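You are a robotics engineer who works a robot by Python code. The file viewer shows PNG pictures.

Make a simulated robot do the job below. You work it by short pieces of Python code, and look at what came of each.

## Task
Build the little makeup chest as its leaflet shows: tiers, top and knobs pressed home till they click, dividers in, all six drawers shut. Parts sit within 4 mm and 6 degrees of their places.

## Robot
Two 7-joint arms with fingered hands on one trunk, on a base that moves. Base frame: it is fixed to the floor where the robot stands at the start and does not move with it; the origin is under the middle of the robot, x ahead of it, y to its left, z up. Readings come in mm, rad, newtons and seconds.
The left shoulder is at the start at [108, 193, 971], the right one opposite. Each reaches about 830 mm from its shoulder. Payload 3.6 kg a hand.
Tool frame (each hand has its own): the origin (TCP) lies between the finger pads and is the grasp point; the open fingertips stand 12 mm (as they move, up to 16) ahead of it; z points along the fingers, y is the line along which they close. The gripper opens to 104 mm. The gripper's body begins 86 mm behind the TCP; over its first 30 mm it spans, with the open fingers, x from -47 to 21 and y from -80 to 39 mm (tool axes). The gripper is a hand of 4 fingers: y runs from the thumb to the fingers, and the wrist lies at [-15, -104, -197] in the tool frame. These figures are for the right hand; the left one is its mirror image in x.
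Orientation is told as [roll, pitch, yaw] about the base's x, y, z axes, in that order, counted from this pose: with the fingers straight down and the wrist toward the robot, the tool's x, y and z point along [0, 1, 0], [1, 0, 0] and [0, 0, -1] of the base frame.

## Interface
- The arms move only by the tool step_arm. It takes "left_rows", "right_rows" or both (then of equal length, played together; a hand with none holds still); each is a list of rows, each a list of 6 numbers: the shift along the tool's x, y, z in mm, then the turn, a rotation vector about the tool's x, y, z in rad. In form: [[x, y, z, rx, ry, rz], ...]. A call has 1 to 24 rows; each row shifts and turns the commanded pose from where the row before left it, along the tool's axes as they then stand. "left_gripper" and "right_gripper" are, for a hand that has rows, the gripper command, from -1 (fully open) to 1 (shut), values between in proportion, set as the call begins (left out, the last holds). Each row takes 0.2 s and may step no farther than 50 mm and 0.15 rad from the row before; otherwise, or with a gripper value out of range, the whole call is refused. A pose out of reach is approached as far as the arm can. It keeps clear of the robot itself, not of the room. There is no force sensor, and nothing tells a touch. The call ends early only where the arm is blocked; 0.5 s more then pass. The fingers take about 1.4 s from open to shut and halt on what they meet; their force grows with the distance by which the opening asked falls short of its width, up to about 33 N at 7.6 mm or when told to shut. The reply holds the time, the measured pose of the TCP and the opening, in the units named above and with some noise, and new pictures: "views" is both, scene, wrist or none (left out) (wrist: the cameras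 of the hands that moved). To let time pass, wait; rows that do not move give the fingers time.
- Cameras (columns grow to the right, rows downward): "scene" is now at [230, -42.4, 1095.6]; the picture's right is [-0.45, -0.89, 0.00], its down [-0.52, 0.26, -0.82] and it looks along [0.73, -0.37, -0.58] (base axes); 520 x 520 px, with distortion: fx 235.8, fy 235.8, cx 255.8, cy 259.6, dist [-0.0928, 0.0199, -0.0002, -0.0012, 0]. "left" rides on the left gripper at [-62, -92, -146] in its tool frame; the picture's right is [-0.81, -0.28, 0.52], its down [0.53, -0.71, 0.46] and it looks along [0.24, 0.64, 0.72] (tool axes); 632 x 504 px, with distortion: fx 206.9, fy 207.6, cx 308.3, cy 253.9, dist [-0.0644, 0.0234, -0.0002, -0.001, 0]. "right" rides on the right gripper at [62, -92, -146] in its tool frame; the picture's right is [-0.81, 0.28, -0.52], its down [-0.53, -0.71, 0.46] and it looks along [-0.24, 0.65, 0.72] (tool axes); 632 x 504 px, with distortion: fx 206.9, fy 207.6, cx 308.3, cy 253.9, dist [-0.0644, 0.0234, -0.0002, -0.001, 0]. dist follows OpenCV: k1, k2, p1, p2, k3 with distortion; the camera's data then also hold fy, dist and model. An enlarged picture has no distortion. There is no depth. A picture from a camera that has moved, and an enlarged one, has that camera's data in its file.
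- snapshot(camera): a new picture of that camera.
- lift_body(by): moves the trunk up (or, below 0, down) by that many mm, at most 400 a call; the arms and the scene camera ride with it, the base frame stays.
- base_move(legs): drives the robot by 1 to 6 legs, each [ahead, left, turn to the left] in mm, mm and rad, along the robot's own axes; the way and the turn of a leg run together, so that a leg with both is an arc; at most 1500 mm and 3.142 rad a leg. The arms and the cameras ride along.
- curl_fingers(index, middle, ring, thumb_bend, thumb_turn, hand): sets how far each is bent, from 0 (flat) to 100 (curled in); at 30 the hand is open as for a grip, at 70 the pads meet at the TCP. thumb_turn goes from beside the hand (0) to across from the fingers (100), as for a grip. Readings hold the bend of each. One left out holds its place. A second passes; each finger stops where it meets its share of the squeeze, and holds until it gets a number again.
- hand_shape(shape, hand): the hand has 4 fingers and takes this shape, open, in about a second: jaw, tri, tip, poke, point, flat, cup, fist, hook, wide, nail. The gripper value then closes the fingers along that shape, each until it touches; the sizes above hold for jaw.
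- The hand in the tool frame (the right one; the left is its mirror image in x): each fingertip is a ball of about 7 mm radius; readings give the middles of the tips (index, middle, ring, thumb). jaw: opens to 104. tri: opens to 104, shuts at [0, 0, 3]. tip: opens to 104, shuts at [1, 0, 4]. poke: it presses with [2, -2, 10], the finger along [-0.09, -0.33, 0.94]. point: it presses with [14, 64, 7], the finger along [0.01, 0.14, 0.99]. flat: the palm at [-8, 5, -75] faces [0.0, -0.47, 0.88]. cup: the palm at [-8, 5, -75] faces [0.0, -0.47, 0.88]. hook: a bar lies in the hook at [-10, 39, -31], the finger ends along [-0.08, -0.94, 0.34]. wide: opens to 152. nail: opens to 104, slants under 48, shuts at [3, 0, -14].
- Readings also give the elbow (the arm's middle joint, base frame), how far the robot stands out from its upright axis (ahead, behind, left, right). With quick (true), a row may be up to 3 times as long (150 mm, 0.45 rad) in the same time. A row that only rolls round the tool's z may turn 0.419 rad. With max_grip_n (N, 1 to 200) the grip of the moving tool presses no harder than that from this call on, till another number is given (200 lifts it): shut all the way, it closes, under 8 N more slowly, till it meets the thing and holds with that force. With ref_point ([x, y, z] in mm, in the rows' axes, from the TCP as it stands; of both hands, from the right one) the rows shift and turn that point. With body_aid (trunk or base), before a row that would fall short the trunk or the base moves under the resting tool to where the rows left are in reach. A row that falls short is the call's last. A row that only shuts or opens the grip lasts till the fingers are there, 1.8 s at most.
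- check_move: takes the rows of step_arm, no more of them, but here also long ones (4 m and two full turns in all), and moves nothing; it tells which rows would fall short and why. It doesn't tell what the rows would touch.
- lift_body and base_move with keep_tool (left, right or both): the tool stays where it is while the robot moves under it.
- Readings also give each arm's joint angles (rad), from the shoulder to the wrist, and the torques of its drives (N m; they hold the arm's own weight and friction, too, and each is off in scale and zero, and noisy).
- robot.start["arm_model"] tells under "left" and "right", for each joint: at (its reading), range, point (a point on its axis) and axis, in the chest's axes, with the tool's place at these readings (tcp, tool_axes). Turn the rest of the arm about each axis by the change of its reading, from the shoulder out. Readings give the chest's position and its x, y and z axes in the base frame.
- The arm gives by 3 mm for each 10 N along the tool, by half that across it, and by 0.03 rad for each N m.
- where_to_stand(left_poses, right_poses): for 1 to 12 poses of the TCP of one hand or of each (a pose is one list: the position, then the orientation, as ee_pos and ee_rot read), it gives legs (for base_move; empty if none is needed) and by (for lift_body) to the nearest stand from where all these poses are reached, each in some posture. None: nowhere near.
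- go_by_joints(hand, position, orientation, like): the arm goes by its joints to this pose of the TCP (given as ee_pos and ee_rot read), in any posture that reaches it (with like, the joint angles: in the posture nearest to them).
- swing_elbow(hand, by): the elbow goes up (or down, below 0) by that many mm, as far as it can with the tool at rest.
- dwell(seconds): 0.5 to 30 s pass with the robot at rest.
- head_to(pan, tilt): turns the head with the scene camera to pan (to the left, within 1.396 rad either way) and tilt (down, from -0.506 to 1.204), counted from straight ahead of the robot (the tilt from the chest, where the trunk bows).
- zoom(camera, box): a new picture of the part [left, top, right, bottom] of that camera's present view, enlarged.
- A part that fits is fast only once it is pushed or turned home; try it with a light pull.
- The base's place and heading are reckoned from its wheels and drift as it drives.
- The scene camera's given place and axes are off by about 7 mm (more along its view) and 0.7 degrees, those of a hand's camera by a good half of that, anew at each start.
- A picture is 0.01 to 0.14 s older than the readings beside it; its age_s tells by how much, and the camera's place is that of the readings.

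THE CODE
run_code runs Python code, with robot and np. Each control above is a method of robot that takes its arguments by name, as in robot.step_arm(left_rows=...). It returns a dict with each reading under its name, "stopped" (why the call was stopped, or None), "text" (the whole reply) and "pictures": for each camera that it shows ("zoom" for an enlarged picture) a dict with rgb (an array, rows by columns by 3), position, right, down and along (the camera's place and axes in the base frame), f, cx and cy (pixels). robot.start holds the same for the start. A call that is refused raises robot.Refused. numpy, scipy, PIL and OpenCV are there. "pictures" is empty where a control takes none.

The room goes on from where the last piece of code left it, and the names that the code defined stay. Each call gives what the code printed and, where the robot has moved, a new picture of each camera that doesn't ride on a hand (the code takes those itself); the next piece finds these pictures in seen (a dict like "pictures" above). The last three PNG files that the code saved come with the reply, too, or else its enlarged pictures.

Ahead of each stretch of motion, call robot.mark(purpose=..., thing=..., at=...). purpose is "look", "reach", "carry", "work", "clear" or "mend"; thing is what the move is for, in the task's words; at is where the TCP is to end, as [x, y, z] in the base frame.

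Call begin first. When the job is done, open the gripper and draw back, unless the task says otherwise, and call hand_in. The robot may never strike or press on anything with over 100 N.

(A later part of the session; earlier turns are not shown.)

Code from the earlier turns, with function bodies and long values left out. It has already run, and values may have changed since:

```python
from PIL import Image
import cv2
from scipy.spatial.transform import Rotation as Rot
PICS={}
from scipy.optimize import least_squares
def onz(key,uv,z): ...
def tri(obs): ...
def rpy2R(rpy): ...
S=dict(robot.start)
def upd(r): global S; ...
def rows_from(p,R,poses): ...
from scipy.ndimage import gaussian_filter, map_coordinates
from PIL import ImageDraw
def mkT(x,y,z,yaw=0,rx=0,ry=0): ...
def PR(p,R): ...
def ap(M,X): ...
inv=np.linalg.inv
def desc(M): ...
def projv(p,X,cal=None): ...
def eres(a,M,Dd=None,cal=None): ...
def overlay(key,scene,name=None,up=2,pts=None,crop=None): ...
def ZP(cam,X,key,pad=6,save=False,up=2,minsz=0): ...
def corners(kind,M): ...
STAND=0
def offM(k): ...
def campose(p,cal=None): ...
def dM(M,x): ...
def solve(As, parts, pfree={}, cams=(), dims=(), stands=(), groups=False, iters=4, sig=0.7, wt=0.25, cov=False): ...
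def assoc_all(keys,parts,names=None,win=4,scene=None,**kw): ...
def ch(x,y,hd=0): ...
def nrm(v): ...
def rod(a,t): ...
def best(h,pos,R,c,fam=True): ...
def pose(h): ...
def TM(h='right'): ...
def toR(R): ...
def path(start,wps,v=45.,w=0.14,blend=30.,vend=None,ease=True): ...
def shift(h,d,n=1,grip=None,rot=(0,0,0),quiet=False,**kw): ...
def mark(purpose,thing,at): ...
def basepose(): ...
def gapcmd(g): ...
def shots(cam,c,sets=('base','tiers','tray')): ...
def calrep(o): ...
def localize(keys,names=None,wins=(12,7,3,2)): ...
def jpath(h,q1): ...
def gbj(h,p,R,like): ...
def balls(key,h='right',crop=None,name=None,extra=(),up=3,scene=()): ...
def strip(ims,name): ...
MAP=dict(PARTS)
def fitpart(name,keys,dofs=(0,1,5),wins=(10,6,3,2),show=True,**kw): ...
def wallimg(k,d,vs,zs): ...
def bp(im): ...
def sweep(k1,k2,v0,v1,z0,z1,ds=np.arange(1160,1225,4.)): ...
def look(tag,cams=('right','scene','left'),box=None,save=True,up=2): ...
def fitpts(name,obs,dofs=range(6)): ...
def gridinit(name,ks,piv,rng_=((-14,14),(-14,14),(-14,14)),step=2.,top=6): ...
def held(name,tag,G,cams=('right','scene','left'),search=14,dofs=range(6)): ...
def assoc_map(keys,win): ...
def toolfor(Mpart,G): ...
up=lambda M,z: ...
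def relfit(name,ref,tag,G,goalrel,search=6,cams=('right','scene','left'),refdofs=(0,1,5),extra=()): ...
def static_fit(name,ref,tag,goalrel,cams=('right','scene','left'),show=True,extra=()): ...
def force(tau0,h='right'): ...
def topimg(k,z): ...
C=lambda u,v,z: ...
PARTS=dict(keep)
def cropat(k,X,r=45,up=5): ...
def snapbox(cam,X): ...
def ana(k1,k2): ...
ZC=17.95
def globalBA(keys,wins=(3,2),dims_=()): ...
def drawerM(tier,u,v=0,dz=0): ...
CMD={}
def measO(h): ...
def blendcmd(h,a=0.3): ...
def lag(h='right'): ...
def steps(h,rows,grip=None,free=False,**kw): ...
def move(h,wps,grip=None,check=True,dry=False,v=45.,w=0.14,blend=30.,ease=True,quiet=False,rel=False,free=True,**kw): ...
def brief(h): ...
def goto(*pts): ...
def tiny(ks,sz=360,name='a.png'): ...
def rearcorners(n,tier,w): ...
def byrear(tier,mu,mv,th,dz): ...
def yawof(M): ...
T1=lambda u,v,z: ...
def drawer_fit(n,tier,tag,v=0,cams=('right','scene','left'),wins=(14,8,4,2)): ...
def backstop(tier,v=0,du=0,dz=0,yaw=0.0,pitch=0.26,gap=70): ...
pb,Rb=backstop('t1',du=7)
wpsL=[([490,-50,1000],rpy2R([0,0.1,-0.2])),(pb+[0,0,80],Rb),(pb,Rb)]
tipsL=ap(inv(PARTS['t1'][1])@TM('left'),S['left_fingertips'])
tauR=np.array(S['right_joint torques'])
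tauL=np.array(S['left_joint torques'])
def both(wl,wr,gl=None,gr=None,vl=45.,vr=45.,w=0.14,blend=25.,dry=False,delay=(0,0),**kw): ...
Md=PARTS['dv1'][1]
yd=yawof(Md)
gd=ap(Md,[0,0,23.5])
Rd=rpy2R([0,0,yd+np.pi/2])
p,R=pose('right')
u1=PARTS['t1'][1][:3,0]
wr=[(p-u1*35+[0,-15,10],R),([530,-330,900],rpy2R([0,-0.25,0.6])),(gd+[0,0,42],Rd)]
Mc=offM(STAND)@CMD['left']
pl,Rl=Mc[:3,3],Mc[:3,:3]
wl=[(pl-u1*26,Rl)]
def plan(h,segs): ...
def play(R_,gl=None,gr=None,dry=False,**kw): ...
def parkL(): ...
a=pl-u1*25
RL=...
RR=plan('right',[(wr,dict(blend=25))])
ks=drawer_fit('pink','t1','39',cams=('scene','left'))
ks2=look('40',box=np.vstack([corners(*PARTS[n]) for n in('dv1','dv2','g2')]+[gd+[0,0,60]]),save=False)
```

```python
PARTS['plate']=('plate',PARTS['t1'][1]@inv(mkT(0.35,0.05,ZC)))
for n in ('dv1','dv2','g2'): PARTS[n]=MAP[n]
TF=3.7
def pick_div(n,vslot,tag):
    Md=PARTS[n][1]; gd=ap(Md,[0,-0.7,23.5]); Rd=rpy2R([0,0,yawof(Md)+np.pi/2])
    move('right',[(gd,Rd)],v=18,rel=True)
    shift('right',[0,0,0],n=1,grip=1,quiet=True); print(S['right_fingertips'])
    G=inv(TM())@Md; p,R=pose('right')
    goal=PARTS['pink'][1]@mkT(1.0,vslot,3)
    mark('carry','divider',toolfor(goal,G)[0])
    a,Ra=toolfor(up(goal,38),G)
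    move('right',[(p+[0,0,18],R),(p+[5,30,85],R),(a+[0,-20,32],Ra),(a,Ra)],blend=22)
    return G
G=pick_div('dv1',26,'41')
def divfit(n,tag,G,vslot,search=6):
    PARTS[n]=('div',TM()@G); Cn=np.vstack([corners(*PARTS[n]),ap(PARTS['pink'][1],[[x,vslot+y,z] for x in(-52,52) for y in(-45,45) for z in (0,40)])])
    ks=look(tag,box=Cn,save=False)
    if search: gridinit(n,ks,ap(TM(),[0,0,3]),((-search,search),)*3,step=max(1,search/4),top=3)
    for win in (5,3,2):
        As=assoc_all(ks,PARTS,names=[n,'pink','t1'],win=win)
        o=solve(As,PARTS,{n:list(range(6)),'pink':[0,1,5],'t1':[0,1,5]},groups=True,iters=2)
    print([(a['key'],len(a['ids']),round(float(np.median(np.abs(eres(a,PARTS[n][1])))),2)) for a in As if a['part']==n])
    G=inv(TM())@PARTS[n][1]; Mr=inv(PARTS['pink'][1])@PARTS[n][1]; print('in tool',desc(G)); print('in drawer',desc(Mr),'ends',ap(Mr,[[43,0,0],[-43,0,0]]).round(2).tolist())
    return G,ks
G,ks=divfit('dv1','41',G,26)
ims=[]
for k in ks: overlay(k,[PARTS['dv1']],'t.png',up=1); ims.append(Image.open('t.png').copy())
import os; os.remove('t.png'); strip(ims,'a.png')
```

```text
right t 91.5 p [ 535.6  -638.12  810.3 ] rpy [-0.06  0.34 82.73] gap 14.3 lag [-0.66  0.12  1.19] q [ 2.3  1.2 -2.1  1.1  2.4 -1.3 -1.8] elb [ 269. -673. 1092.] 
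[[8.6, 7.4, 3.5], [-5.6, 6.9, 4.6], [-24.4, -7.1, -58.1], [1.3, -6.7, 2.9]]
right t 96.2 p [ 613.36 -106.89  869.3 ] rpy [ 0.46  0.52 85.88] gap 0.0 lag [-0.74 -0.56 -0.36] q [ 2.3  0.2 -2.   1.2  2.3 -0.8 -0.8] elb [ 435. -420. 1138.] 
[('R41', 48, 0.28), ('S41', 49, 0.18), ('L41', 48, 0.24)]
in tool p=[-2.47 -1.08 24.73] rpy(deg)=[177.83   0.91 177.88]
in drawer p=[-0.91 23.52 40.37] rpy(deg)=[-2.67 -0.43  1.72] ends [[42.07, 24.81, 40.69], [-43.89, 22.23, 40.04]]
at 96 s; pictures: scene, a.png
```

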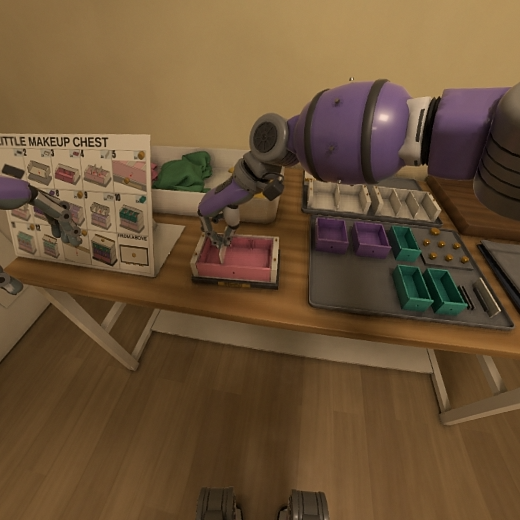

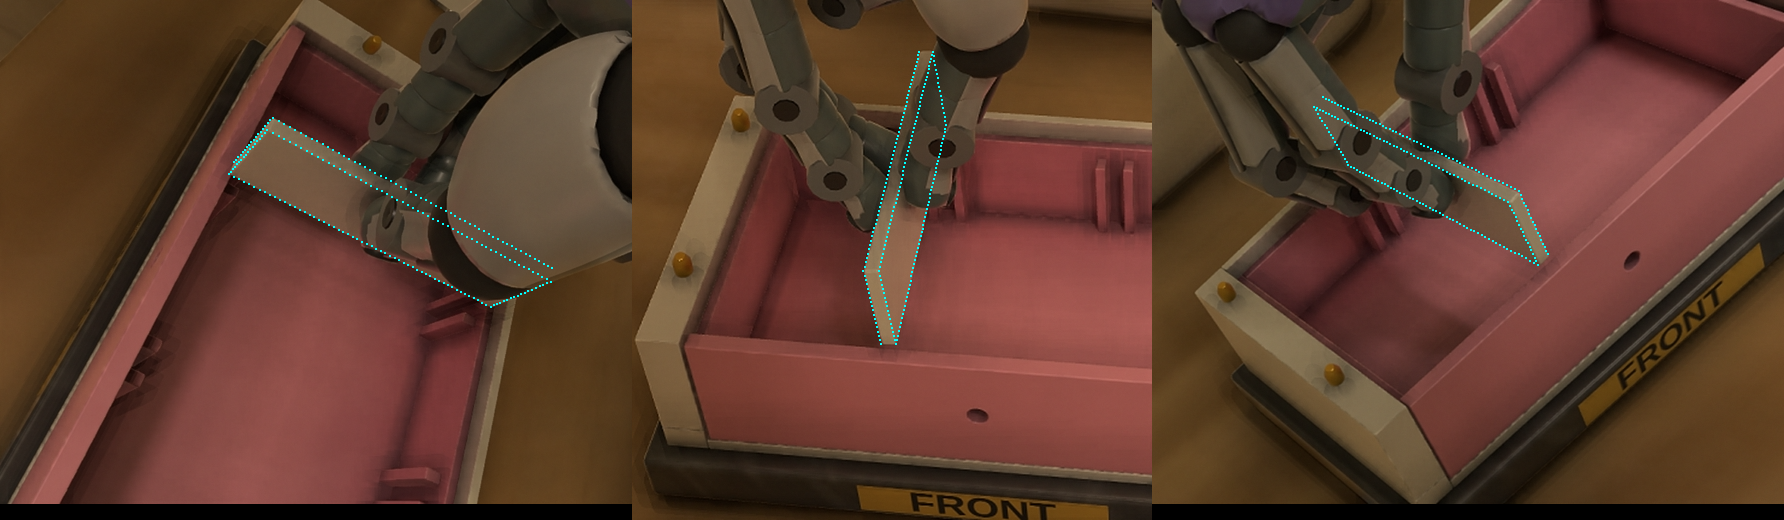

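```python
def slot(v,z,du=0,dv=0): return PARTS['pink'][1]@mkT(1.05+du,v+dv,z)
def ov(ks,scene,name='a.png',sz=None):
    ims=[]
    for k in ks:
        overlay(k,scene,'t.png',up=1); im=Image.open('t.png').copy()
        if sz: im=im.resize((int(im.width*sz/im.height),sz),Image.LANCZOS)
        ims.append(im)
    os.remove('t.png'); strip(ims,name)
move('right',[toolfor(slot(26,38.5),G)],v=5,w=0.04,rel=True)
G,ks=divfit('dv1','42',G,26,search=0); tiny(ks[1:2],200)
```

```text
right t 97.1 p [ 616.17 -106.2   868.8 ] rpy [ 0.4  -2.23 84.33] gap 0.0 lag [-0.15 -0.79  0.66] q [ 2.3  0.2 -2.   1.3  2.3 -0.7 -0.8] elb [ 438. -430. 1134.] 
[('R42', 45, 0.18), ('S42', 50, 0.17), ('L42', 48, 0.29)]
in tool p=[-2.47 -1.19 24.62] rpy(deg)=[177.7    0.86 177.81]
in drawer p=[ 1.59 25.9  39.94] rpy(deg)=[-0.05 -0.54  0.47] ends [[44.58, 26.25, 40.35], [-41.41, 25.56, 39.54]]
at 97 s; pictures: scene, a.png
```

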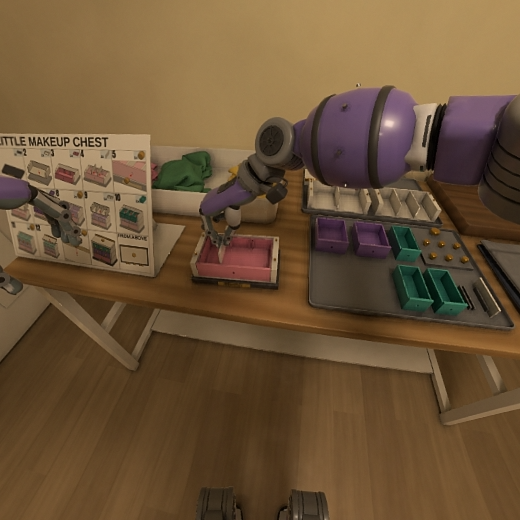

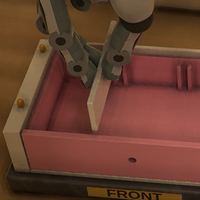

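```python
move('right',[toolfor(slot(26,30.5),G)],v=5,w=0.04,rel=True,free=False)
G,ks=divfit('dv1','43',G,26,search=3)
Mk=PARTS['pink'][1]
ZP('right',ap(Mk,[[-48,14,15],[-30,38,40],[-48,38,40]]),'a',save=False,up=1); ZP('scene',ap(Mk,[[50,10,10],[30,42,45],[50,42,45]]),'b',save=False,up=1); tiny(['a','b'],400)
```

```text
right t 98.4 p [ 615.68 -104.8   859.7 ] rpy [ 0.92 -2.06 83.76] gap 0.0 lag [-0.33  0.49  0.98] q [ 2.3  0.2 -2.   1.2  2.3 -0.7 -0.8] elb [ 439. -426. 1127.] 
[('R43', 42, 0.29), ('S43', 46, 0.16), ('L43', 44, 0.4)]
in tool p=[-3.16 -1.32 24.6 ] rpy(deg)=[177.74   0.75 177.81]
in drawer p=[ 1.7  26.88 30.82] rpy(deg)=[-0.16  0.09 -0.08] ends [[44.7, 26.81, 30.76], [-41.3, 26.94, 30.89]]
at 98 s; pictures: scene, a.png
```

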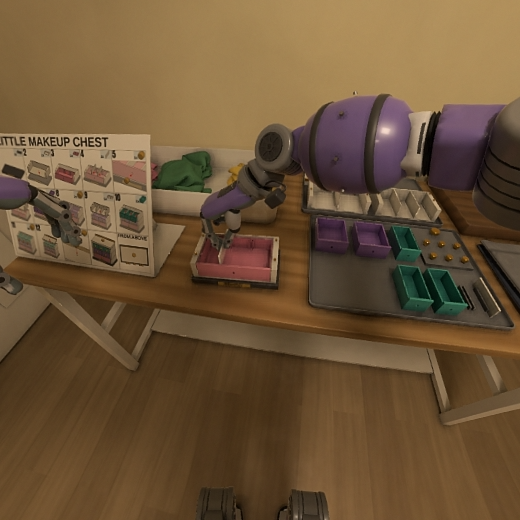

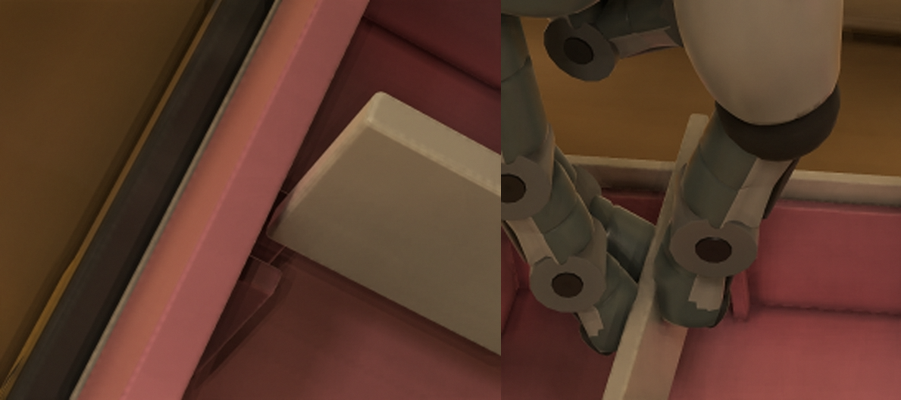

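```python
move('right',[toolfor(slot(26,30.3,dv=-0.2),G),toolfor(slot(26,25,dv=-0.2),G)],v=3,w=0.04,rel=True,blend=0.3,free=False)
G,ks=divfit('dv1','44',G,26,search=4); tiny(ks[1:2],200)
```

```text
right t 99.4 p [ 615.27 -105.8   853.3 ] rpy [ 0.74 -2.18 83.76] gap 0.0 lag [0.05 0.57 0.41] q [ 2.3  0.2 -2.   1.2  2.3 -0.7 -0.8] elb [ 437. -426. 1125.] 
[('R44', 45, 0.28), ('S44', 43, 0.14), ('L44', 38, 0.35)]
in tool p=[-3.64 -1.17 22.03] rpy(deg)=[177.48   4.93 178.19]
in drawer p=[ 2.29 25.71 27.  ] rpy(deg)=[-0.31 -4.26 -0.65] ends [[45.17, 25.22, 30.19], [-40.59, 26.19, 23.81]]
at 99 s; pictures: scene, a.png
```

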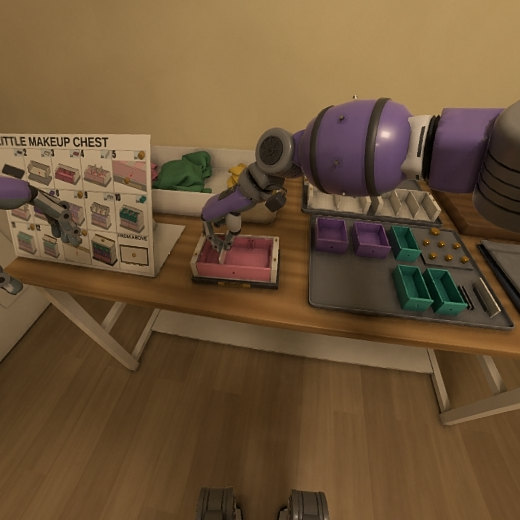

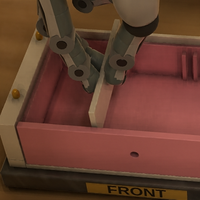

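```python
def byends(b,f):
    b=np.array(b,float);f=np.array(f,float); d=b-f; c=(b+f)/2
    return PARTS['pink'][1]@mkT(c[0],c[1],c[2],np.arctan2(d[1],d[0]),0,-np.arctan2(d[2],np.hypot(d[0],d[1])))
move('right',[toolfor(byends([44.4,26.5,30.0],[-41.4,26.2,23.8]),G),toolfor(byends([44.2,26.4,25],[-41.8,26.2,23.5]),G)],v=2.5,w=0.03,rel=True,blend=0.2,free=False)
G,ks=divfit('dv1','45',G,26,search=4); tiny(ks[1:2],200)
```

```text
right t 100.6 p [ 614.58 -104.99  852.4 ] rpy [ 3.9  -2.58 84.62] gap 0.0 lag [-0.83  0.94  2.1 ] q [ 2.2  0.2 -1.9  1.2  2.3 -0.8 -0.8] elb [ 441. -422. 1106.] 
[('R45', 46, 0.25), ('S45', 42, 0.25), ('L45', 38, 0.59)]
in tool p=[-6.6  -1.75 22.29] rpy(deg)=[176.41   9.82 179.1 ]
in drawer p=[ 3.49 25.6  25.46] rpy(deg)=[-0.93 -5.96 -0.85] ends [[46.26, 24.97, 29.93], [-39.27, 26.24, 21.0]]
at 101 s; pictures: scene, a.png
```

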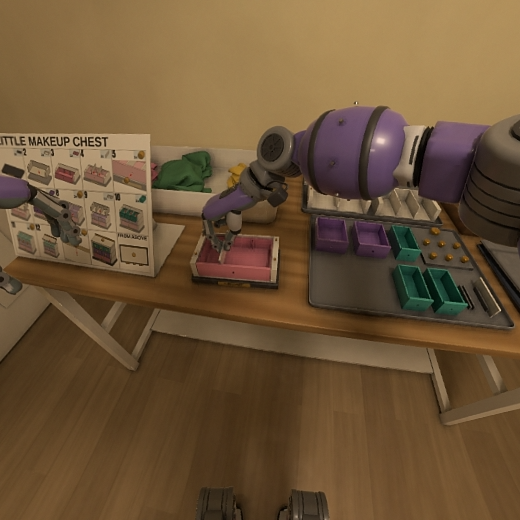

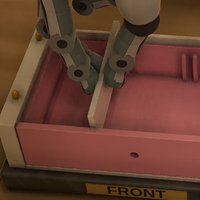

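```python
mark('mend','divider',pose('right')[0])
move('right',[toolfor(byends([45.3,25.2,32.5],[-40.3,26.2,24]),G),toolfor(byends([44.6,26.1,32.0],[-41.1,26.1,24]),G)],v=2.5,w=0.03,rel=True,blend=0.2,free=False)
G,ks=divfit('dv1','46',G,26,search=4); tiny(ks[1:2],200)
```

```text
right t 101.7 p [ 614.97 -105.9   855.2 ] rpy [ 4.53 -3.5  85.48] gap 0.0 lag [ 1.05 -0.1   2.29] q [ 2.2  0.2 -1.9  1.2  2.3 -0.8 -0.8] elb [ 439. -428. 1104.] 
[('R46', 46, 0.18), ('S46', 46, 0.2), ('L46', 41, 0.62)]
in tool p=[-4.64 -2.51 23.07] rpy(deg)=[ 176.97    7.75 -179.93]
in drawer p=[ 2.   24.84 27.53] rpy(deg)=[ 0.47 -3.21 -0.62] ends [[44.93, 24.37, 29.94], [-40.93, 25.31, 25.13]]
at 102 s; pictures: scene, a.png
```

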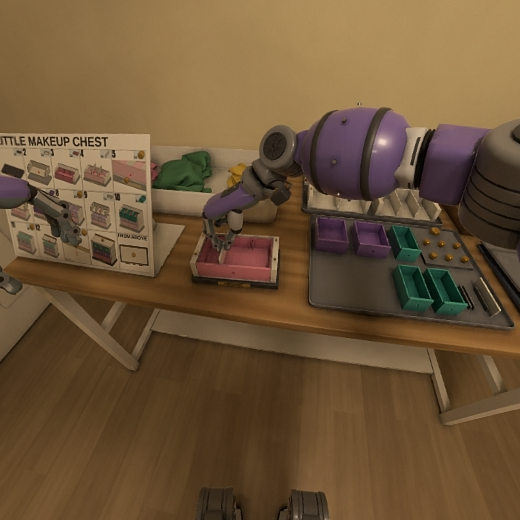

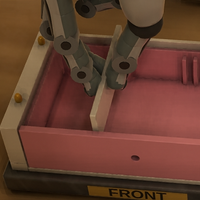

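```python
move('right',[toolfor(byends([44.8,24.6,33.0],[-41.0,25.4,25]),G),toolfor(byends([44.4,25.9,32.5],[-41.4,25.9,25]),G)],v=2.5,w=0.03,rel=True,blend=0.2,free=False)
G,ks=divfit('dv1','47',G,26,search=4)
ZP('right',ap(PARTS['pink'][1],[[50,10,10],[30,42,45],[50,42,45]]),'a',save=False,up=1); ZP('left',ap(PARTS['pink'][1],[[50,10,10],[30,42,45],[50,42,45]]),'b',save=False,up=1); tiny(['a','b'],400)
```

```text
right t 102.9 p [ 611.88 -104.78  852.9 ] rpy [ 3.21 -3.09 86.16] gap 0.0 lag [-0.9  -0.29 -1.13] q [ 2.2  0.2 -1.9  1.2  2.3 -0.8 -0.8] elb [ 440. -426. 1106.] 
[('R47', 34, 0.23), ('S47', 34, 0.22), ('L47', 32, 0.42)]
in tool p=[-1.86 -1.57 23.09] rpy(deg)=[ 176.48    3.04 -179.58]
in drawer p=[-2.57 26.24 25.5 ] rpy(deg)=[-0.44  0.2  -0.28] ends [[40.43, 26.02, 25.35], [-45.57, 26.45, 25.64]]
at 103 s; pictures: scene, a.png
```

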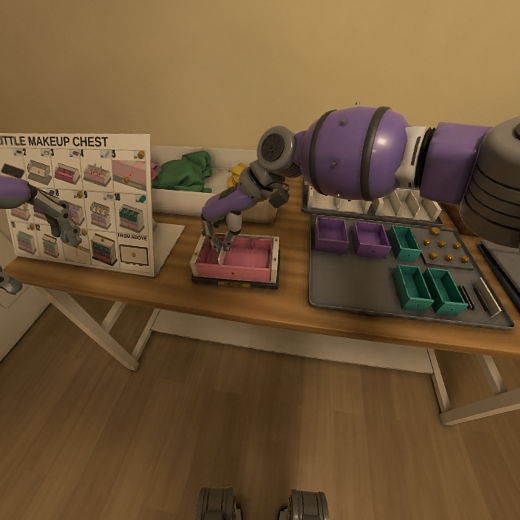

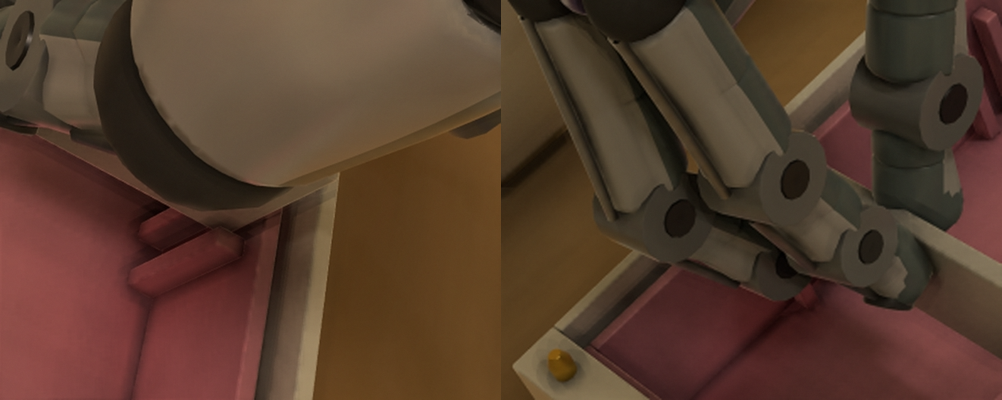

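```python
PARTS['pink']=('d1',drawerM('t1',-5,0.5))
ks=drawer_fit('pink','t1','48',wins=(10,6,3,2))
G,ks=divfit('dv1','49',G,26,search=0)
Mk=PARTS['pink'][1]; Mr=inv(PARTS['t1'][1])@Mk; print(desc(Mr))
goal=PARTS['t1'][1]@mkT(-1.5+1.8,Mr[1,3]+26,TF+3-0.5,yawof(Mr))
mark('work','divider',toolfor(goal,G)[0])
move('right',[toolfor(goal,G)],v=8,w=0.03,rel=True,free=False)
PARTS['pink']=('d1',drawerM('t1',-2.5,0.5)); ks=drawer_fit('pink','t1','50',wins=(8,5,3,2))
G,ks=divfit('dv1','51',G,26,search=3); tiny(ks,300)
```

```text
pink rel p=[-3.66  1.07  0.12] rpy(deg)=[ 0.    0.   -0.01] med 0.21 inl 0.93 n 1750 | t1 p=[ 617.59 -133.23  799.95] rpy(deg)=[ 0.    0.   -3.95]
[('R49', 34, 0.2), ('S49', 39, 0.12), ('L49', 33, 0.41)]
in tool p=[-2.44 -1.86 22.89] rpy(deg)=[ 176.58    2.88 -179.73]
in drawer p=[-2.82 26.26 26.08] rpy(deg)=[-0.35  0.34 -0.12] ends [[40.18, 26.17, 25.82], [-45.82, 26.35, 26.33]]
p=[-3.55  0.96  3.82] rpy(deg)=[ 0.    0.   -0.02]
right t 104.2 p [ 617.38 -104.41  832.  ] rpy [ 2.81 -3.61 86.11] gap 0.0 lag [-1.92  0.92  1.66] q [ 2.2  0.2 -1.9  1.1  2.3 -0.8 -0.9] elb [ 438. -424. 1085.] 
pink rel p=[-1.68  0.75  0.16] rpy(deg)=[0.   0.   0.02] med 0.28 inl 0.87 n 1752 | t1 p=[ 617.1  -133.07  799.95] rpy(deg)=[ 0.    0.   -3.94]
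[('R51', 45, 0.31), ('S51', 28, 0.34), ('L51', 19, 1.2)]
in tool p=[-4.72 -3.09 21.35] rpy(deg)=[ 176.86    7.04 -178.76]
in drawer p=[ 3.39 26.04  6.48] rpy(deg)=[ 0.42 -4.14 -1.51] ends [[46.26, 24.92, 9.59], [-39.48, 27.17, 3.37]]
at 104 s; pictures: scene, a.png
```

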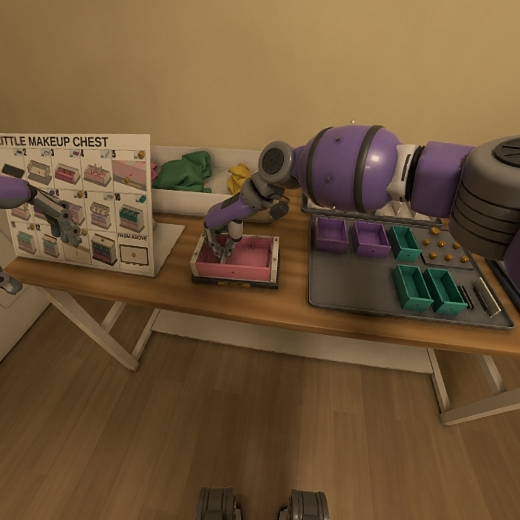

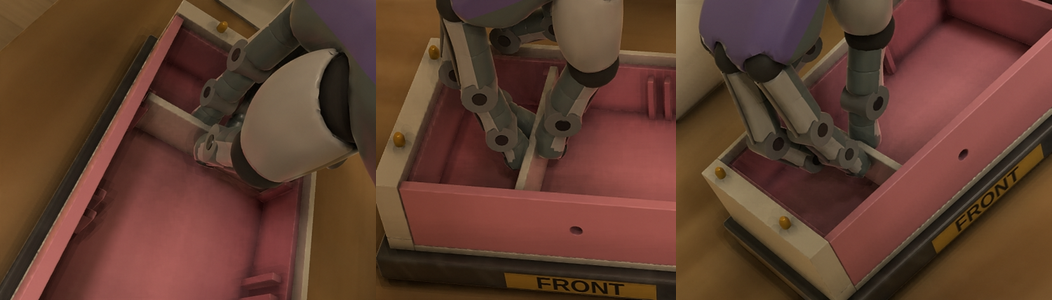

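```python
Md=PARTS['dv2'][1]; gd=ap(Md,[0,0,23.5]); Rd=rpy2R([0,0,yawof(Md)+np.pi/2])
p,R=pose('right'); mark('clear','divider',p+[0,0,40])
shift('right',[0,0,0],n=1,grip=gapcmd(15),quiet=True)
PARTS['dv1']=('div',slot(26,3.5))
Cn=np.vstack([corners(*PARTS['dv1']),ap(PARTS['pink'][1],[[x,26+y,z] for x in(-52,52) for y in(-45,45) for z in (0,40)])]); ks=look('52',box=Cn,save=False)
fitpart('dv1',ks,dofs=range(6),wins=(8,5,3,2)); print(desc(inv(PARTS['pink'][1])@PARTS['dv1'][1]))
ov(ks[1:],[PARTS['dv1']],sz=400)
```

```text
dv1 p=[ 620.1  -106.01  807.85] rpy(deg)=[ 0.24  0.26 -3.93] 143 0.31 0.95 [('R52', 44, 0.22), ('S52', 54, 0.29), ('L52', 45, 0.44)]
p=[ 2.54 26.36  4.04] rpy(deg)=[ 0.24  0.26 -0.04]
at 106 s; pictures: scene, a.png
```

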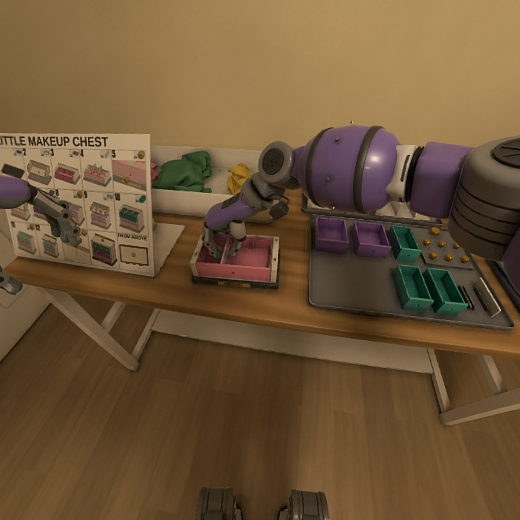

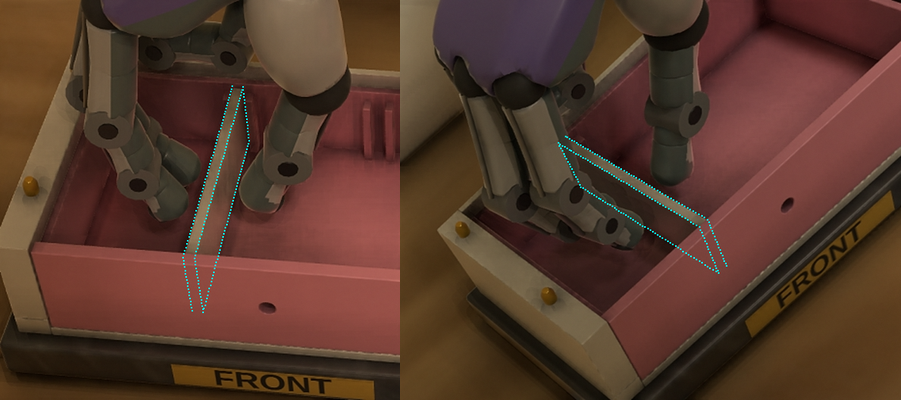

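```python
mark('reach','second divider',gd)
move('right',[(p+[0,0,48],R),((p+gd)/2*[1,1,0]+[0,0,890],Rd),(gd+[0,0,42],Rd)],blend=25)
ks2=look('53',box=np.vstack([corners(*PARTS[n]) for n in('dv2','g2')]),save=False,cams=('right','scene'))
fitpart('dv2',ks2,wins=(6,3,2)); print(desc(MAP['dv2'][1]))
ov(ks2,[PARTS['dv2']],sz=300)
```

```text
right t 109.4 p [ 534.16 -676.11  853.5 ] rpy [ 0.06  0.06 83.01] gap 16.5 lag [ 0.1  -0.93  1.51] q [ 2.3  1.2 -1.9  0.9  2.4 -1.5 -1.8] elb [ 269. -676. 1096.] 
dv2 p=[ 534.68 -675.54  785.84] rpy(deg)=[ 0.    0.   -6.04] 137 0.73 0.6 [('R53', 52, 0.88), ('S53', 85, 0.66)]
p=[ 534.02 -674.79  785.84] rpy(deg)=[ 0.    0.   -7.19]
at 109 s; pictures: scene, a.png
```

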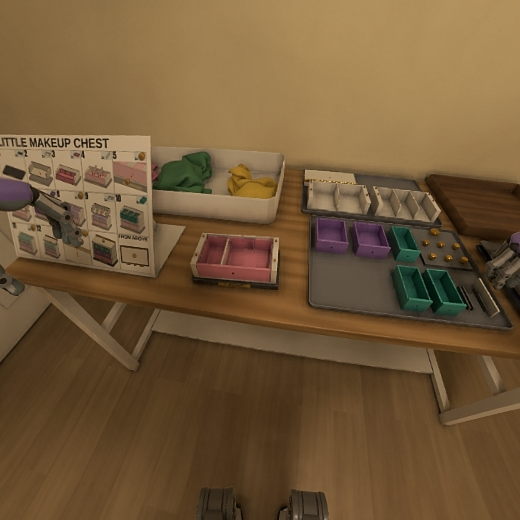

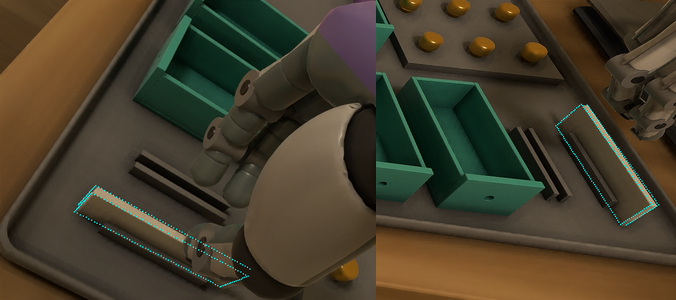

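```python
PARTS['dv2']=MAP['dv2']
ks=drawer_fit('pink','t1','54',cams=('scene','left'),wins=(4,2))
Md=PARTS['dv2'][1]; gd=ap(Md,[0,-0.5,23.5]); Rd=rpy2R([0,0,yawof(Md)+np.pi/2])
move('right',[(gd,Rd)],v=18,rel=True)
shift('right',[0,0,0],n=1,grip=1,quiet=True)
p,R=pose('right')
G=mkT(-1.5,-1.0,24.7,np.radians(178.5),np.radians(178.2),np.radians(0.5))
a,Ra=toolfor(slot(-26,39.5),G)
mark('carry','second divider',toolfor(slot(-26,3.5),G)[0])
move('right',[(p+[0,0,18],R),(p+[5,30,85],R),(a+[0,-20,32],Ra),(a,Ra)],blend=22)
G,ks=divfit('dv2','55',G,-26); ov(ks,[PARTS['dv2']],sz=260)
```

```text
pink rel p=[-1.61  0.95  0.44] rpy(deg)=[ 0.    0.   -0.05] med 0.22 inl 0.88 n 1658 | t1 p=[ 615.72 -133.01  799.95] rpy(deg)=[ 0.    0.   -3.95]
right t 110.7 p [ 534.18 -673.81  809.2 ] rpy [ 0.29  0.   82.73] gap 16.5 lag [0.19 0.36 0.96] q [ 2.1  1.2 -1.9  0.9  2.4 -1.4 -1.9] elb [ 278. -670. 1078.] 
right t 115.7 p [ 612.65 -158.38  866.1 ] rpy [ 0.8  -1.83 84.67] gap 0.1 lag [ 0.33 -0.54 -1.55] q [ 2.3  0.4 -1.9  1.3  2.3 -0.8 -0.8] elb [ 428. -473. 1123.] 
[('R55', 33, 1.55), ('S55', 63, 0.19), ('L55', 52, 0.5)]
in tool p=[ 0.41 -3.73 22.35] rpy(deg)=[ 175.47    0.59 -179.73]
in drawer p=[ -0.75 -29.13  39.57] rpy(deg)=[-2.7   0.22 -1.61] ends [[42.23, -30.34, 39.4], [-43.74, -27.92, 39.73]]
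at 116 s; pictures: scene, a.png
```

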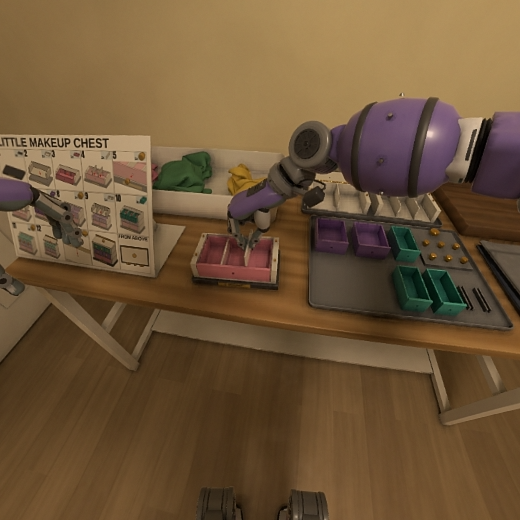

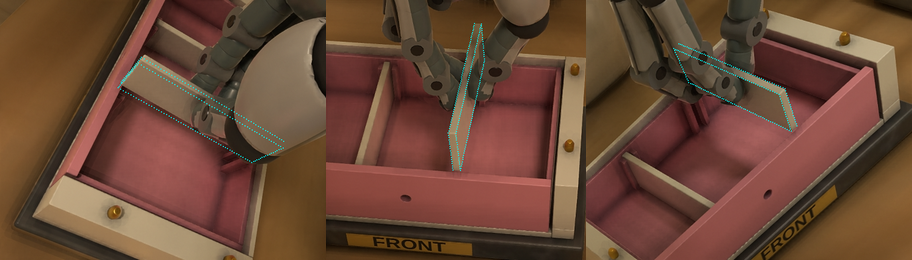

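```python
GSIG=[0.7,0.002]
def divfit(n,tag,G,vslot,search=6):
    PARTS[n]=('div',TM()@G); Cn=np.vstack([corners(*PARTS[n]),ap(PARTS['pink'][1],[[x,vslot+y,z] for x in(-52,52) for y in(-55,55) for z in (0,40)])])
    ks=look(tag,box=Cn,save=False)
    for win in (9,5,3):
        As=assoc_all(ks,PARTS,names=['pink','t1'],win=win); o=solve(As,PARTS,{'pink':[0,1,5],'t1':[0,1,5]},groups=True,iters=2,sig=max(.7,win/3))
    if search: gridinit(n,ks,ap(TM(),[0,0,3]),((-search,search),)*3,step=max(1,search/4),top=3)
    for win in (7,4,2):
        As=assoc_all(ks,PARTS,names=[n,'pink','t1'],win=win)
        o=solve(As,PARTS,{n:list(range(6)),'pink':[0,1,5],'t1':[0,1,5]},groups=True,iters=2,sig=max(.7,win/3))
    print([(a['key'],a['part'],len(a['ids']),round(float(np.median(np.abs(eres(a,PARTS[a['part']][1])))),2)) for a in As if a['part']!='t1'])
    G=inv(TM())@PARTS[n][1]; Mr=inv(PARTS['pink'][1])@PARTS[n][1]; print('in drawer',desc(Mr),'ends',ap(Mr,[[43,0,0],[-43,0,0]]).round(2).tolist(),'drawer u',(inv(PARTS['t1'][1])@PARTS['pink'][1])[0,3].round(2))
    return G,ks
G,ks=divfit('dv2','56',G,-26,search=0)
move('right',[toolfor(slot(-26,38.5),G)],v=5,w=0.04,rel=True)
G,ks=divfit('dv2','57',G,-26,search=3); ov(ks,[PARTS['dv2']],sz=260)
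```

```text
[('R56', 'dv2', 51, 0.26), ('R56', 'pink', 220, 0.64), ('S56', 'dv2', 63, 0.18), ('S56', 'pink', 277, 0.34), ('L56', 'dv2', 52, 0.48), ('L56', 'pink', 283, 0.38)]
in drawer p=[ -1.11 -29.04  39.41] rpy(deg)=[-2.64  0.62 -1.63] ends [[41.87, -30.26, 38.95], [-44.09, -27.82, 39.88]] drawer u -1.5
right t 116.6 p [ 614.46 -157.09  865.8 ] rpy [-0.17 -4.47 86.05] gap 0.1 lag [ 0.11 -0.79 -0.72] q [ 2.3  0.4 -1.9  1.4  2.3 -0.8 -0.8] elb [ 426. -484. 1114.] 
[('R57', 'dv2', 49, 0.26), ('R57', 'pink', 230, 0.75), ('S57', 'dv2', 72, 0.18), ('S57', 'pink', 276, 0.35), ('L57', 'dv2', 50, 0.54), ('L57', 'pink', 284, 0.35)]
in drawer p=[  0.79 -26.08  39.5 ] rpy(deg)=[-0.14 -0.47  0.1 ] ends [[43.78, -26.01, 39.86], [-42.21, -26.16, 39.15]] drawer u -1.57
at 117 s; pictures: scene, a.png
```

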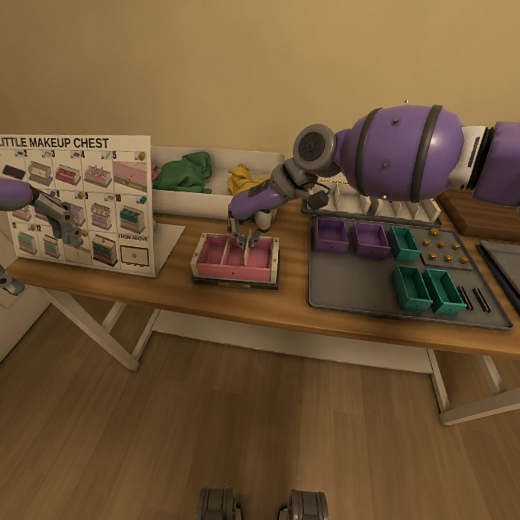

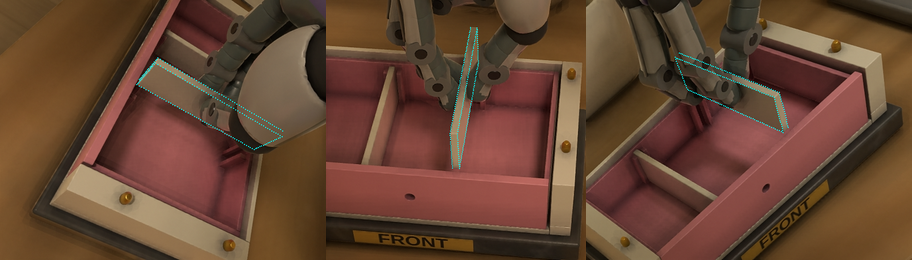

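```python
move('right',[toolfor(slot(-26,30.5,dv=-0.7,du=-0.2),G)],v=5,w=0.04,rel=True,free=False)
G,ks=divfit('dv2','58',G,-26,search=3); tiny(ks[1:2],150)
```

```text
right t 117.7 p [ 614.06 -156.89  858.5 ] rpy [ 0.29 -4.41 85.99] gap 0.1 lag [-0.47  0.1   0.98] q [ 2.3  0.4 -1.9  1.3  2.3 -0.8 -0.9] elb [ 430. -482. 1109.] 
[('R58', 'dv2', 50, 0.26), ('R58', 'pink', 228, 0.57), ('S58', 'dv2', 70, 0.18), ('S58', 'pink', 275, 0.36), ('L58', 'dv2', 47, 0.62), ('L58', 'pink', 282, 0.34)]
in drawer p=[  0.46 -26.24  32.21] rpy(deg)=[-0.15 -0.03  0.1 ] ends [[43.46, -26.16, 32.24], [-42.54, -26.32, 32.19]] drawer u -1.55
at 118 s; pictures: scene, a.png
```

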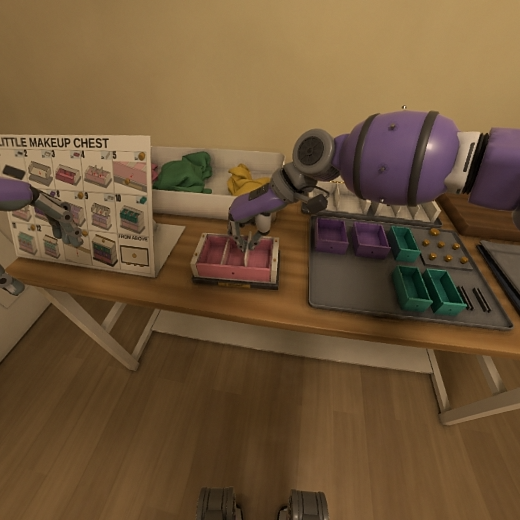

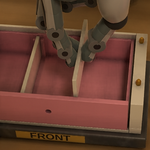

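```python
mark('work','second divider',toolfor(slot(-26,3.5),G)[0])
move('right',[toolfor(slot(-26,25.5,dv=0.0,du=-0.2),G)],v=4,w=0.04,rel=True,free=False)
G,ks=divfit('dv2','59',G,-26,search=4)
e=ap(inv(PARTS['pink'][1])@PARTS['dv2'][1],[[43,0,0],[-43,0,0]])
if e[:,2].max()<28.3:
    move('right',[toolfor(slot(-26,4.0,du=0),G)],v=9,w=0.04,rel=True,free=False)
    shift('right',[0,0,0],n=1,grip=gapcmd(15),quiet=True)
    PARTS['dv2']=('div',slot(-26,4)); ks=look('60',box=ap(PARTS['pink'][1],[[x,y,z] for x in(-52,52) for y in(-80,40) for z in (0,40)]),save=False)
    fitpart('dv2',ks,dofs=range(6),wins=(8,5,3,2)); print(desc(inv(PARTS['pink'][1])@PARTS['dv2'][1]))
ov(ks[1:],[PARTS['dv2']],sz=350)
```

```text
right t 118.7 p [ 614.26 -156.59  853.3 ] rpy [ 0.34 -4.93 86.11] gap 0.1 lag [-0.68  0.22  2.49] q [ 2.2  0.4 -1.9  1.3  2.3 -0.8 -0.9] elb [ 429. -479. 1105.] 
[('R59', 'dv2', 47, 0.24), ('R59', 'pink', 227, 0.52), ('S59', 'dv2', 59, 0.16), ('S59', 'pink', 271, 0.34), ('L59', 'dv2', 40, 0.51), ('L59', 'pink', 278, 0.31)]
in drawer p=[  0.46 -26.07  25.74] rpy(deg)=[ 0.25 -0.18  0.15] ends [[43.46, -25.96, 25.88], [-42.54, -26.18, 25.61]] drawer u -1.56
right t 120.0 p [ 614.86 -155.8   830.3 ] rpy [ 0.46 -4.35 85.99] gap 0.1 lag [-0.71  0.96  1.24] q [ 2.2  0.4 -1.9  1.3  2.2 -0.8 -0.9] elb [ 429. -478. 1095.] 
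dv2 p=[ 617.8  -158.31  807.6 ] rpy(deg)=[ 0.1  -0.59 -3.55] 136 0.37 0.84 [('R60', 40, 0.37), ('S60', 57, 0.42), ('L60', 39, 0.22)]
p=[  4.31 -26.12   3.51] rpy(deg)=[ 0.1  -0.59  0.3 ]
at 121 s; pictures: scene, a.png
```

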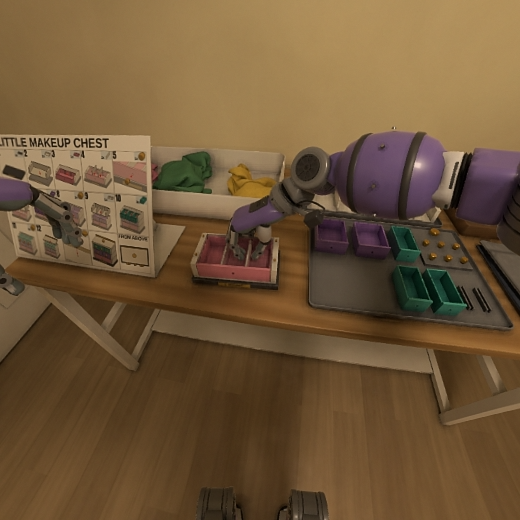

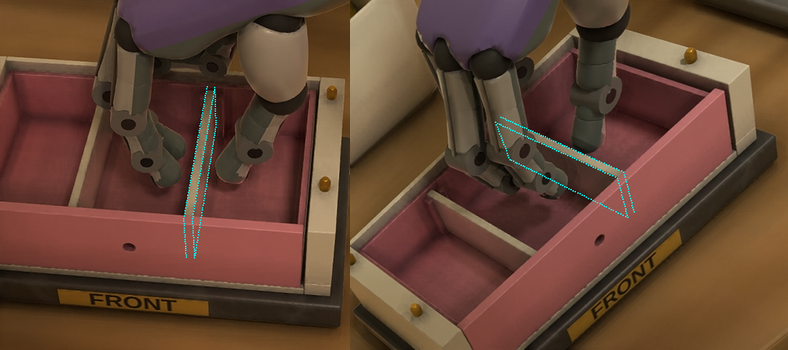

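```python
KN={}
for n,a,b,c in (('k1',(406,692),(258,434),(284,395)),('k2',(594,585),(359,404),(392,368)),('k3',(769,483),(456,374),(496,342)),('k4',(267,447),(157,365),(167,334)),('k5',(445,356),(255,337),(272,310)),('k6',(611,273),(351,309),(374,286)),('kT',(320,163),(161,276),(164,256))):
    X,r=tri([('S5_knobs',a),('S4_knobs',b),('S2_knobs',c)]); KN[n]=X; print(n,X,r)
X,r=tri([('S5_knobs',(365,901)),('S4_knobs',(245,522)),('S2_knobs',(277,484))]); print('holder',X); ZH=X[2]
print('dia',np.linalg.norm(onz('S5_knobs',(363,706),803)-onz('S5_knobs',(448,700),803)),np.linalg.norm(onz('S5_knobs',(263,177),803)-onz('S5_knobs',(376,170),803)))
Mk=PARTS['pink'][1]; hole=ap(Mk,[-48.1,0,19]); print(hole)
def Rins(M,roll=0): return M[:3,:3]@np.array([[0,0,-1],[0,1,0],[1,0,0.]]).T@rod([0,0,1],roll)
for roll in (0,0.3,0.6): print(roll,best('right',hole-Mk[:3,0]*35,Rins(Mk,roll),ch(*basepose())))
ZP('scene',[KN['k1']+[0,0,10],KN['k1']-[0,0,20],KN['k2']+[0,-10,0],KN['k1']+[0,15,0]],'a',save=True,up=1)
```

```text
k1 [ 652.81 -608.93  807.27] [0.54, 0.21, 0.42]
k2 [ 647.44 -648.11  807.2 ] [0.4, 0.07, 0.42]
k3 [ 642.44 -687.74  807.05] [0.27, 0.09, 0.3]
k4 [ 702.31 -615.19  807.18] [0.43, 0.16, 0.27]
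k5 [ 697.24 -654.68  806.9 ] [0.43, 0.17, 0.26]
k6 [ 691.39 -693.56  807.4 ] [0.25, 0.19, 0.29]
kT [ 746.46 -661.14  806.98] [0.41, 0.29, 0.33]
holder [ 634.91 -587.41  793.02]
dia 14.919965591869005 24.23046792180792
[ 567.26 -128.74  823.09]
0 (np.float64(0.4780178362813863), array([ 0.71,  0.3 , -1.  ,  2.04, -0.84, -0.57, -0.51]), array([ 188.63, -465.93,  788.63]))
0.3 (np.float64(0.5736287121100474), array([ 1.52,  0.38, -1.94,  1.94, -1.07, -1.3 ,  0.58]), array([ 368.25, -486.9 ,  903.73]))
0.6 (np.float64(0.6937821057696685), array([ 0.76,  0.31, -1.11,  1.82, -1.77, -0.7 ,  0.86]), array([ 199.43, -465.96,  790.87]))
at 121 s; pictures: a.png
```

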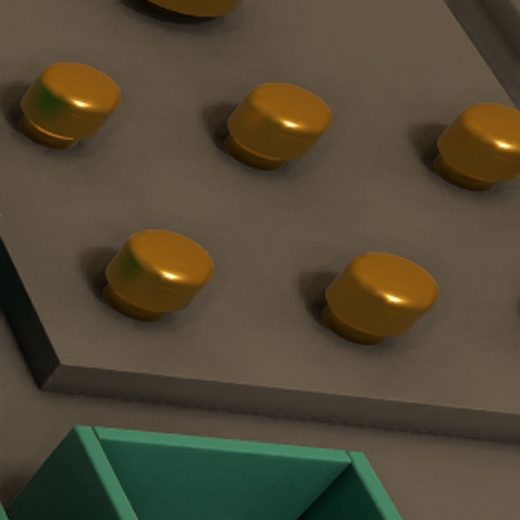

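```python
lib6=r'''
KP={'k':dict(R=7.5,f=1.6,h=9.8,Rn=5.6,L=14.2,rs=2.4,Ls=6.0),'T':dict(R=12.1,f=1.6,h=10.,Rn=5.6,L=14.2,rs=2.4,Ls=6.0)}
def kbodies(kp):
    # knob frame: origin at the top of the head, z toward the stem
    t=np.linspace(0,2*np.pi,72,endpoint=False); R,f,h=kp['R'],kp['f'],kp['h']; a=np.linspace(0,np.pi/2,4)
    head=[(R-f+f*np.sin(x),f-f*np.cos(x)) for x in a]+[(R-f+f*np.cos(x),h-f+f*np.sin(x)) for x in a]
    neck=[(kp['Rn'],h),(kp['Rn'],kp['L'])]; e=kp['L']+kp['Ls']; stem=[(kp['rs'],kp['L']),(kp['rs'],e-kp.get('c',1.5)),(kp['rs']-kp.get('c2',1.0),e)]
    return [np.concatenate([np.stack([r*np.cos(t),r*np.sin(t),np.full(len(t),z)],1) for r,z in b]) for b in (head,neck,stem)]
def isbrass(rgb):
    r,g,b=[rgb[...,i].astype(float) for i in range(3)]
    return (b<0.33*r)&(g>0.48*r)&(g<0.9*r)&(r>35)
def ksil(key,M,kp,bodies=(0,1,2),step=4):
    p=PICS[key]; B=kbodies(kp); uvs=[projv(p,ap(M,b)) for b in B]; hull=[cv2.convexHull(u.astype(np.float32),returnPoints=False).ravel() for u in uvs]; out=[]
    for i in bodies:
        u=uvs[i]; H=hull[i]; cen=u[H].mean(0); acc=0
        for a,b in zip(H,np.roll(H,-1)):
            d=u[b]-u[a]; L=np.linalg.norm(d)
            if L<1e-6: continue
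            n=np.array([d[1],-d[0]])/L; n=n if n@(u[a]-cen)>0 else -n
            while acc<L:
                t=acc/L; q=u[a]+d*t; acc+=step
                if all(cv2.pointPolygonTest(uvs[j][hull[j]].astype(np.float32),(float(q[0]),float(q[1])),True)<-2 for j in range(3) if j!=i): out.append((i,a,b,t,q,n))
            acc-=L
    return out
def kassoc(key,M,kp,win,bodies=(0,1,2)):
    p=PICS[key]
    if 'sm' not in p: p['sm']=[gaussian_filter(p['rgb'][...,i].astype(np.float32),0.8) for i in range(3)]
    s=np.arange(-win-5,win+5.01,0.5); out=[]
    for i,a,b,t,q,n in ksil(key,M,kp,bodies):
        Q=q+s[:,None]*n
        if Q.min()<1 or Q[:,0].max()>p['rgb'].shape[1]-2 or Q[:,1].max()>p['rgb'].shape[0]-2: continue
        pr=np.stack([map_coordinates(c,[Q[:,1],Q[:,0]],order=1) for c in p['sm']],-1); br=isbrass(pr)
        g=np.zeros(len(s)); g[1:-1]=np.linalg.norm(pr[2:]-pr[:-2],axis=1); bestj=None;bs=0
        for j in range(8,len(s)-8):
            if g[j]>2.5 and g[j]>=g[j-1] and g[j]>=g[j+1] and br[j-8:j-3].mean()>0.5 and br[j+4:j+9].mean()<0.5:
                sc=np.exp(-0.5*(s[j]/(win*.7))**2)
                if sc>bs: bs,bestj=sc,j
        if bestj is None: continue
        j=bestj; den=g[j-1]-2*g[j]+g[j+1]; off=s[j]+(0.25*(g[j-1]-g[j+1])/den if den<-1e-6 else 0); out.append((i,a,b,t,q+off*n,n))
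    return out
def kres(key,A,M,kp):
    B=kbodies(kp); X=np.array([B[i][a]*(1-t)+B[i][b]*t for i,a,b,t,m,n in A]); uv=projv(PICS[key],ap(M,X))
    return ((uv-np.array([x[4] for x in A]))*np.array([x[5] for x in A])).sum(1)
def kfit(keys,M,kind='k',dofs=(0,1,2,3,4),wins=(14,8,4,3),shape=(),prior=(3,3,3,.08,.08),bodies=(0,1,2),show=True):
    kp=KP[kind]; M0=M.copy(); x=np.zeros(5); sh=np.array([kp[s] for s in shape],float); dofs=list(dofs); piv=mkT(0,0,5)
    def Mof(x): return M0@piv@PR(x[:3],rod([x[3],x[4],0],1.0))@inv(piv)
    for win in wins:
        As={k:kassoc(k,Mof(x),kp,win,bodies) for k in keys}; As={k:a for k,a in As.items() if len(a)>3}
        if not As: print('no knob edges'); return M
        def f(y):
            xx=x.copy(); xx[dofs]=y[:len(dofs)]; kk=dict(kp,**dict(zip(shape,y[len(dofs):])))
            r=np.concatenate([kres(k,a,Mof(xx),kk) for k,a in As.items()]); c=max(0.8,win/4)
            return np.concatenate([np.sign(r)*c*np.sqrt(np.log1p((r/c)**2))*0.6,xx/np.array(prior),(y[len(dofs):]-sh)/1.0])
        s=least_squares(f,np.concatenate([x[dofs],[kp[n] for n in shape]]),diff_step=None,x_scale=[1 if i<3 else .1 for i in dofs]+[1]*len(shape),max_nfev=15)
        x[dofs]=s.x[:len(dofs)]; kp.update(zip(shape,map(float,s.x[len(dofs):])))
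    M=Mof(x)
    if show: print('knob fit',[(k,len(a),sum(1 for y in a if y[0]==2),round(float(np.median(np.abs(kres(k,a,M,kp)))),2)) for k,a in As.items()],'dx',np.round(x[:3],2),np.round(np.degrees(x[3:]),1))
    return M
def kshow(keys,M,kind='k',name='a.png',r=26,sz=400,marks=()):
    ims=[]
    for k in keys:
        p=PICS[k]; c,_=campose(p); X=ap(M,[0,0,12]); u,v=projv(p,X)[0]; d=nrm(X-c); a=nrm(np.cross(d,[.1,.2,1])); rp=np.linalg.norm(projv(p,X+a*r)[0]-[u,v]); s=sz/(2*rp)
        im=Image.fromarray(p['rgb']).transform((sz,sz),Image.EXTENT,(u-rp+.5,v-rp+.5,u+rp+.5,v+rp+.5),Image.BICUBIC); im=Image.fromarray(np.clip(np.array(im)*1.5,0,255).astype(np.uint8)); dr=ImageDraw.Draw(im)
        for i,a_,b_,t,q,n in ksil(k,M,KP[kind],step=max(2,5/s)):
            x,y=(q-[u,v])*s+sz/2; dr.rectangle([x-.5,y-.5,x+.4,y+.4],fill=(0,255,255))
        for Xm in marks:
            x,y=(projv(p,Xm)[0]-[u,v])*s+sz/2; dr.rectangle([x-.5,y-.5,x+.4,y+.4],fill=(255,255,0))
        ims.append(im)
    strip(ims,name)
def cube(X,r): return np.array(X)+np.array([[x,y,z] for x in(-r,r) for y in(-r,r) for z in(-r,r)])
def standing(X): return PR(X,np.diag([1.,-1,-1]))
'''
open('lib6.py','w').write(lib6); exec(lib6)
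Mk1=kfit(['S5_knobs','S4_knobs','S2_knobs'],standing(KN['k1']),dofs=(0,1,2),shape=('R','h','Rn','f'),bodies=(0,1),wins=(6,4,3)); print(KP['k'],Mk1[:3,3])
p,R=pose('right'); gk=KN['k1']+[0,0,-0.2]; Rg=rpy2R([0,0,0.15])
mark('reach','knob for the pink drawer',gk)
move('right',[(p+[0,0,48],R),((p+gk)/2*[1,1,0]+[0,0,890],rpy2R([0,0,0.8])),(gk+[0,0,40],Rg)],blend=25)
shift('right',[0,0,0],n=1,grip=gapcmd(28),quiet=True) if False else None
ks=look('61',cams=('right','scene'),box=cube(KN['k1'],16),save=False)
M_=kfit(ks,Mk1,dofs=(0,1),bodies=(0,1)); kshow(ks+['S5_knobs','S2_knobs'],M_,sz=300)
```

```text
knob fit [('S5_knobs', 32, 0, 0.14), ('S4_knobs', 17, 0, 0.35), ('S2_knobs', 19, 0, 0.27)] dx [-0.02  0.46 -0.05] [0. 0.]
{'R': 7.402509285030409, 'f': 1.5509430388304803, 'h': 9.870244397043894, 'Rn': 5.1747461614201535, 'L': 14.2, 'rs': 2.4, 'Ls': 6.0} [ 652.78 -609.39  807.32]
right t 124.4 p [ 652.78 -608.74  847.7 ] rpy [-0.11  0.06  8.53] gap 14.0 lag [-0.02  0.13  0.44] q [ 2.4  1.2 -2.1  1.5  1.6 -0.7  0.1] elb [ 271. -671. 1117.] 
knob fit [('R61', 59, 0, 0.25), ('S61', 33, 0, 2.47)] dx [ 1.11 -0.11  0.  ] [0. 0.]
at 124 s; pictures: scene, a.png
```

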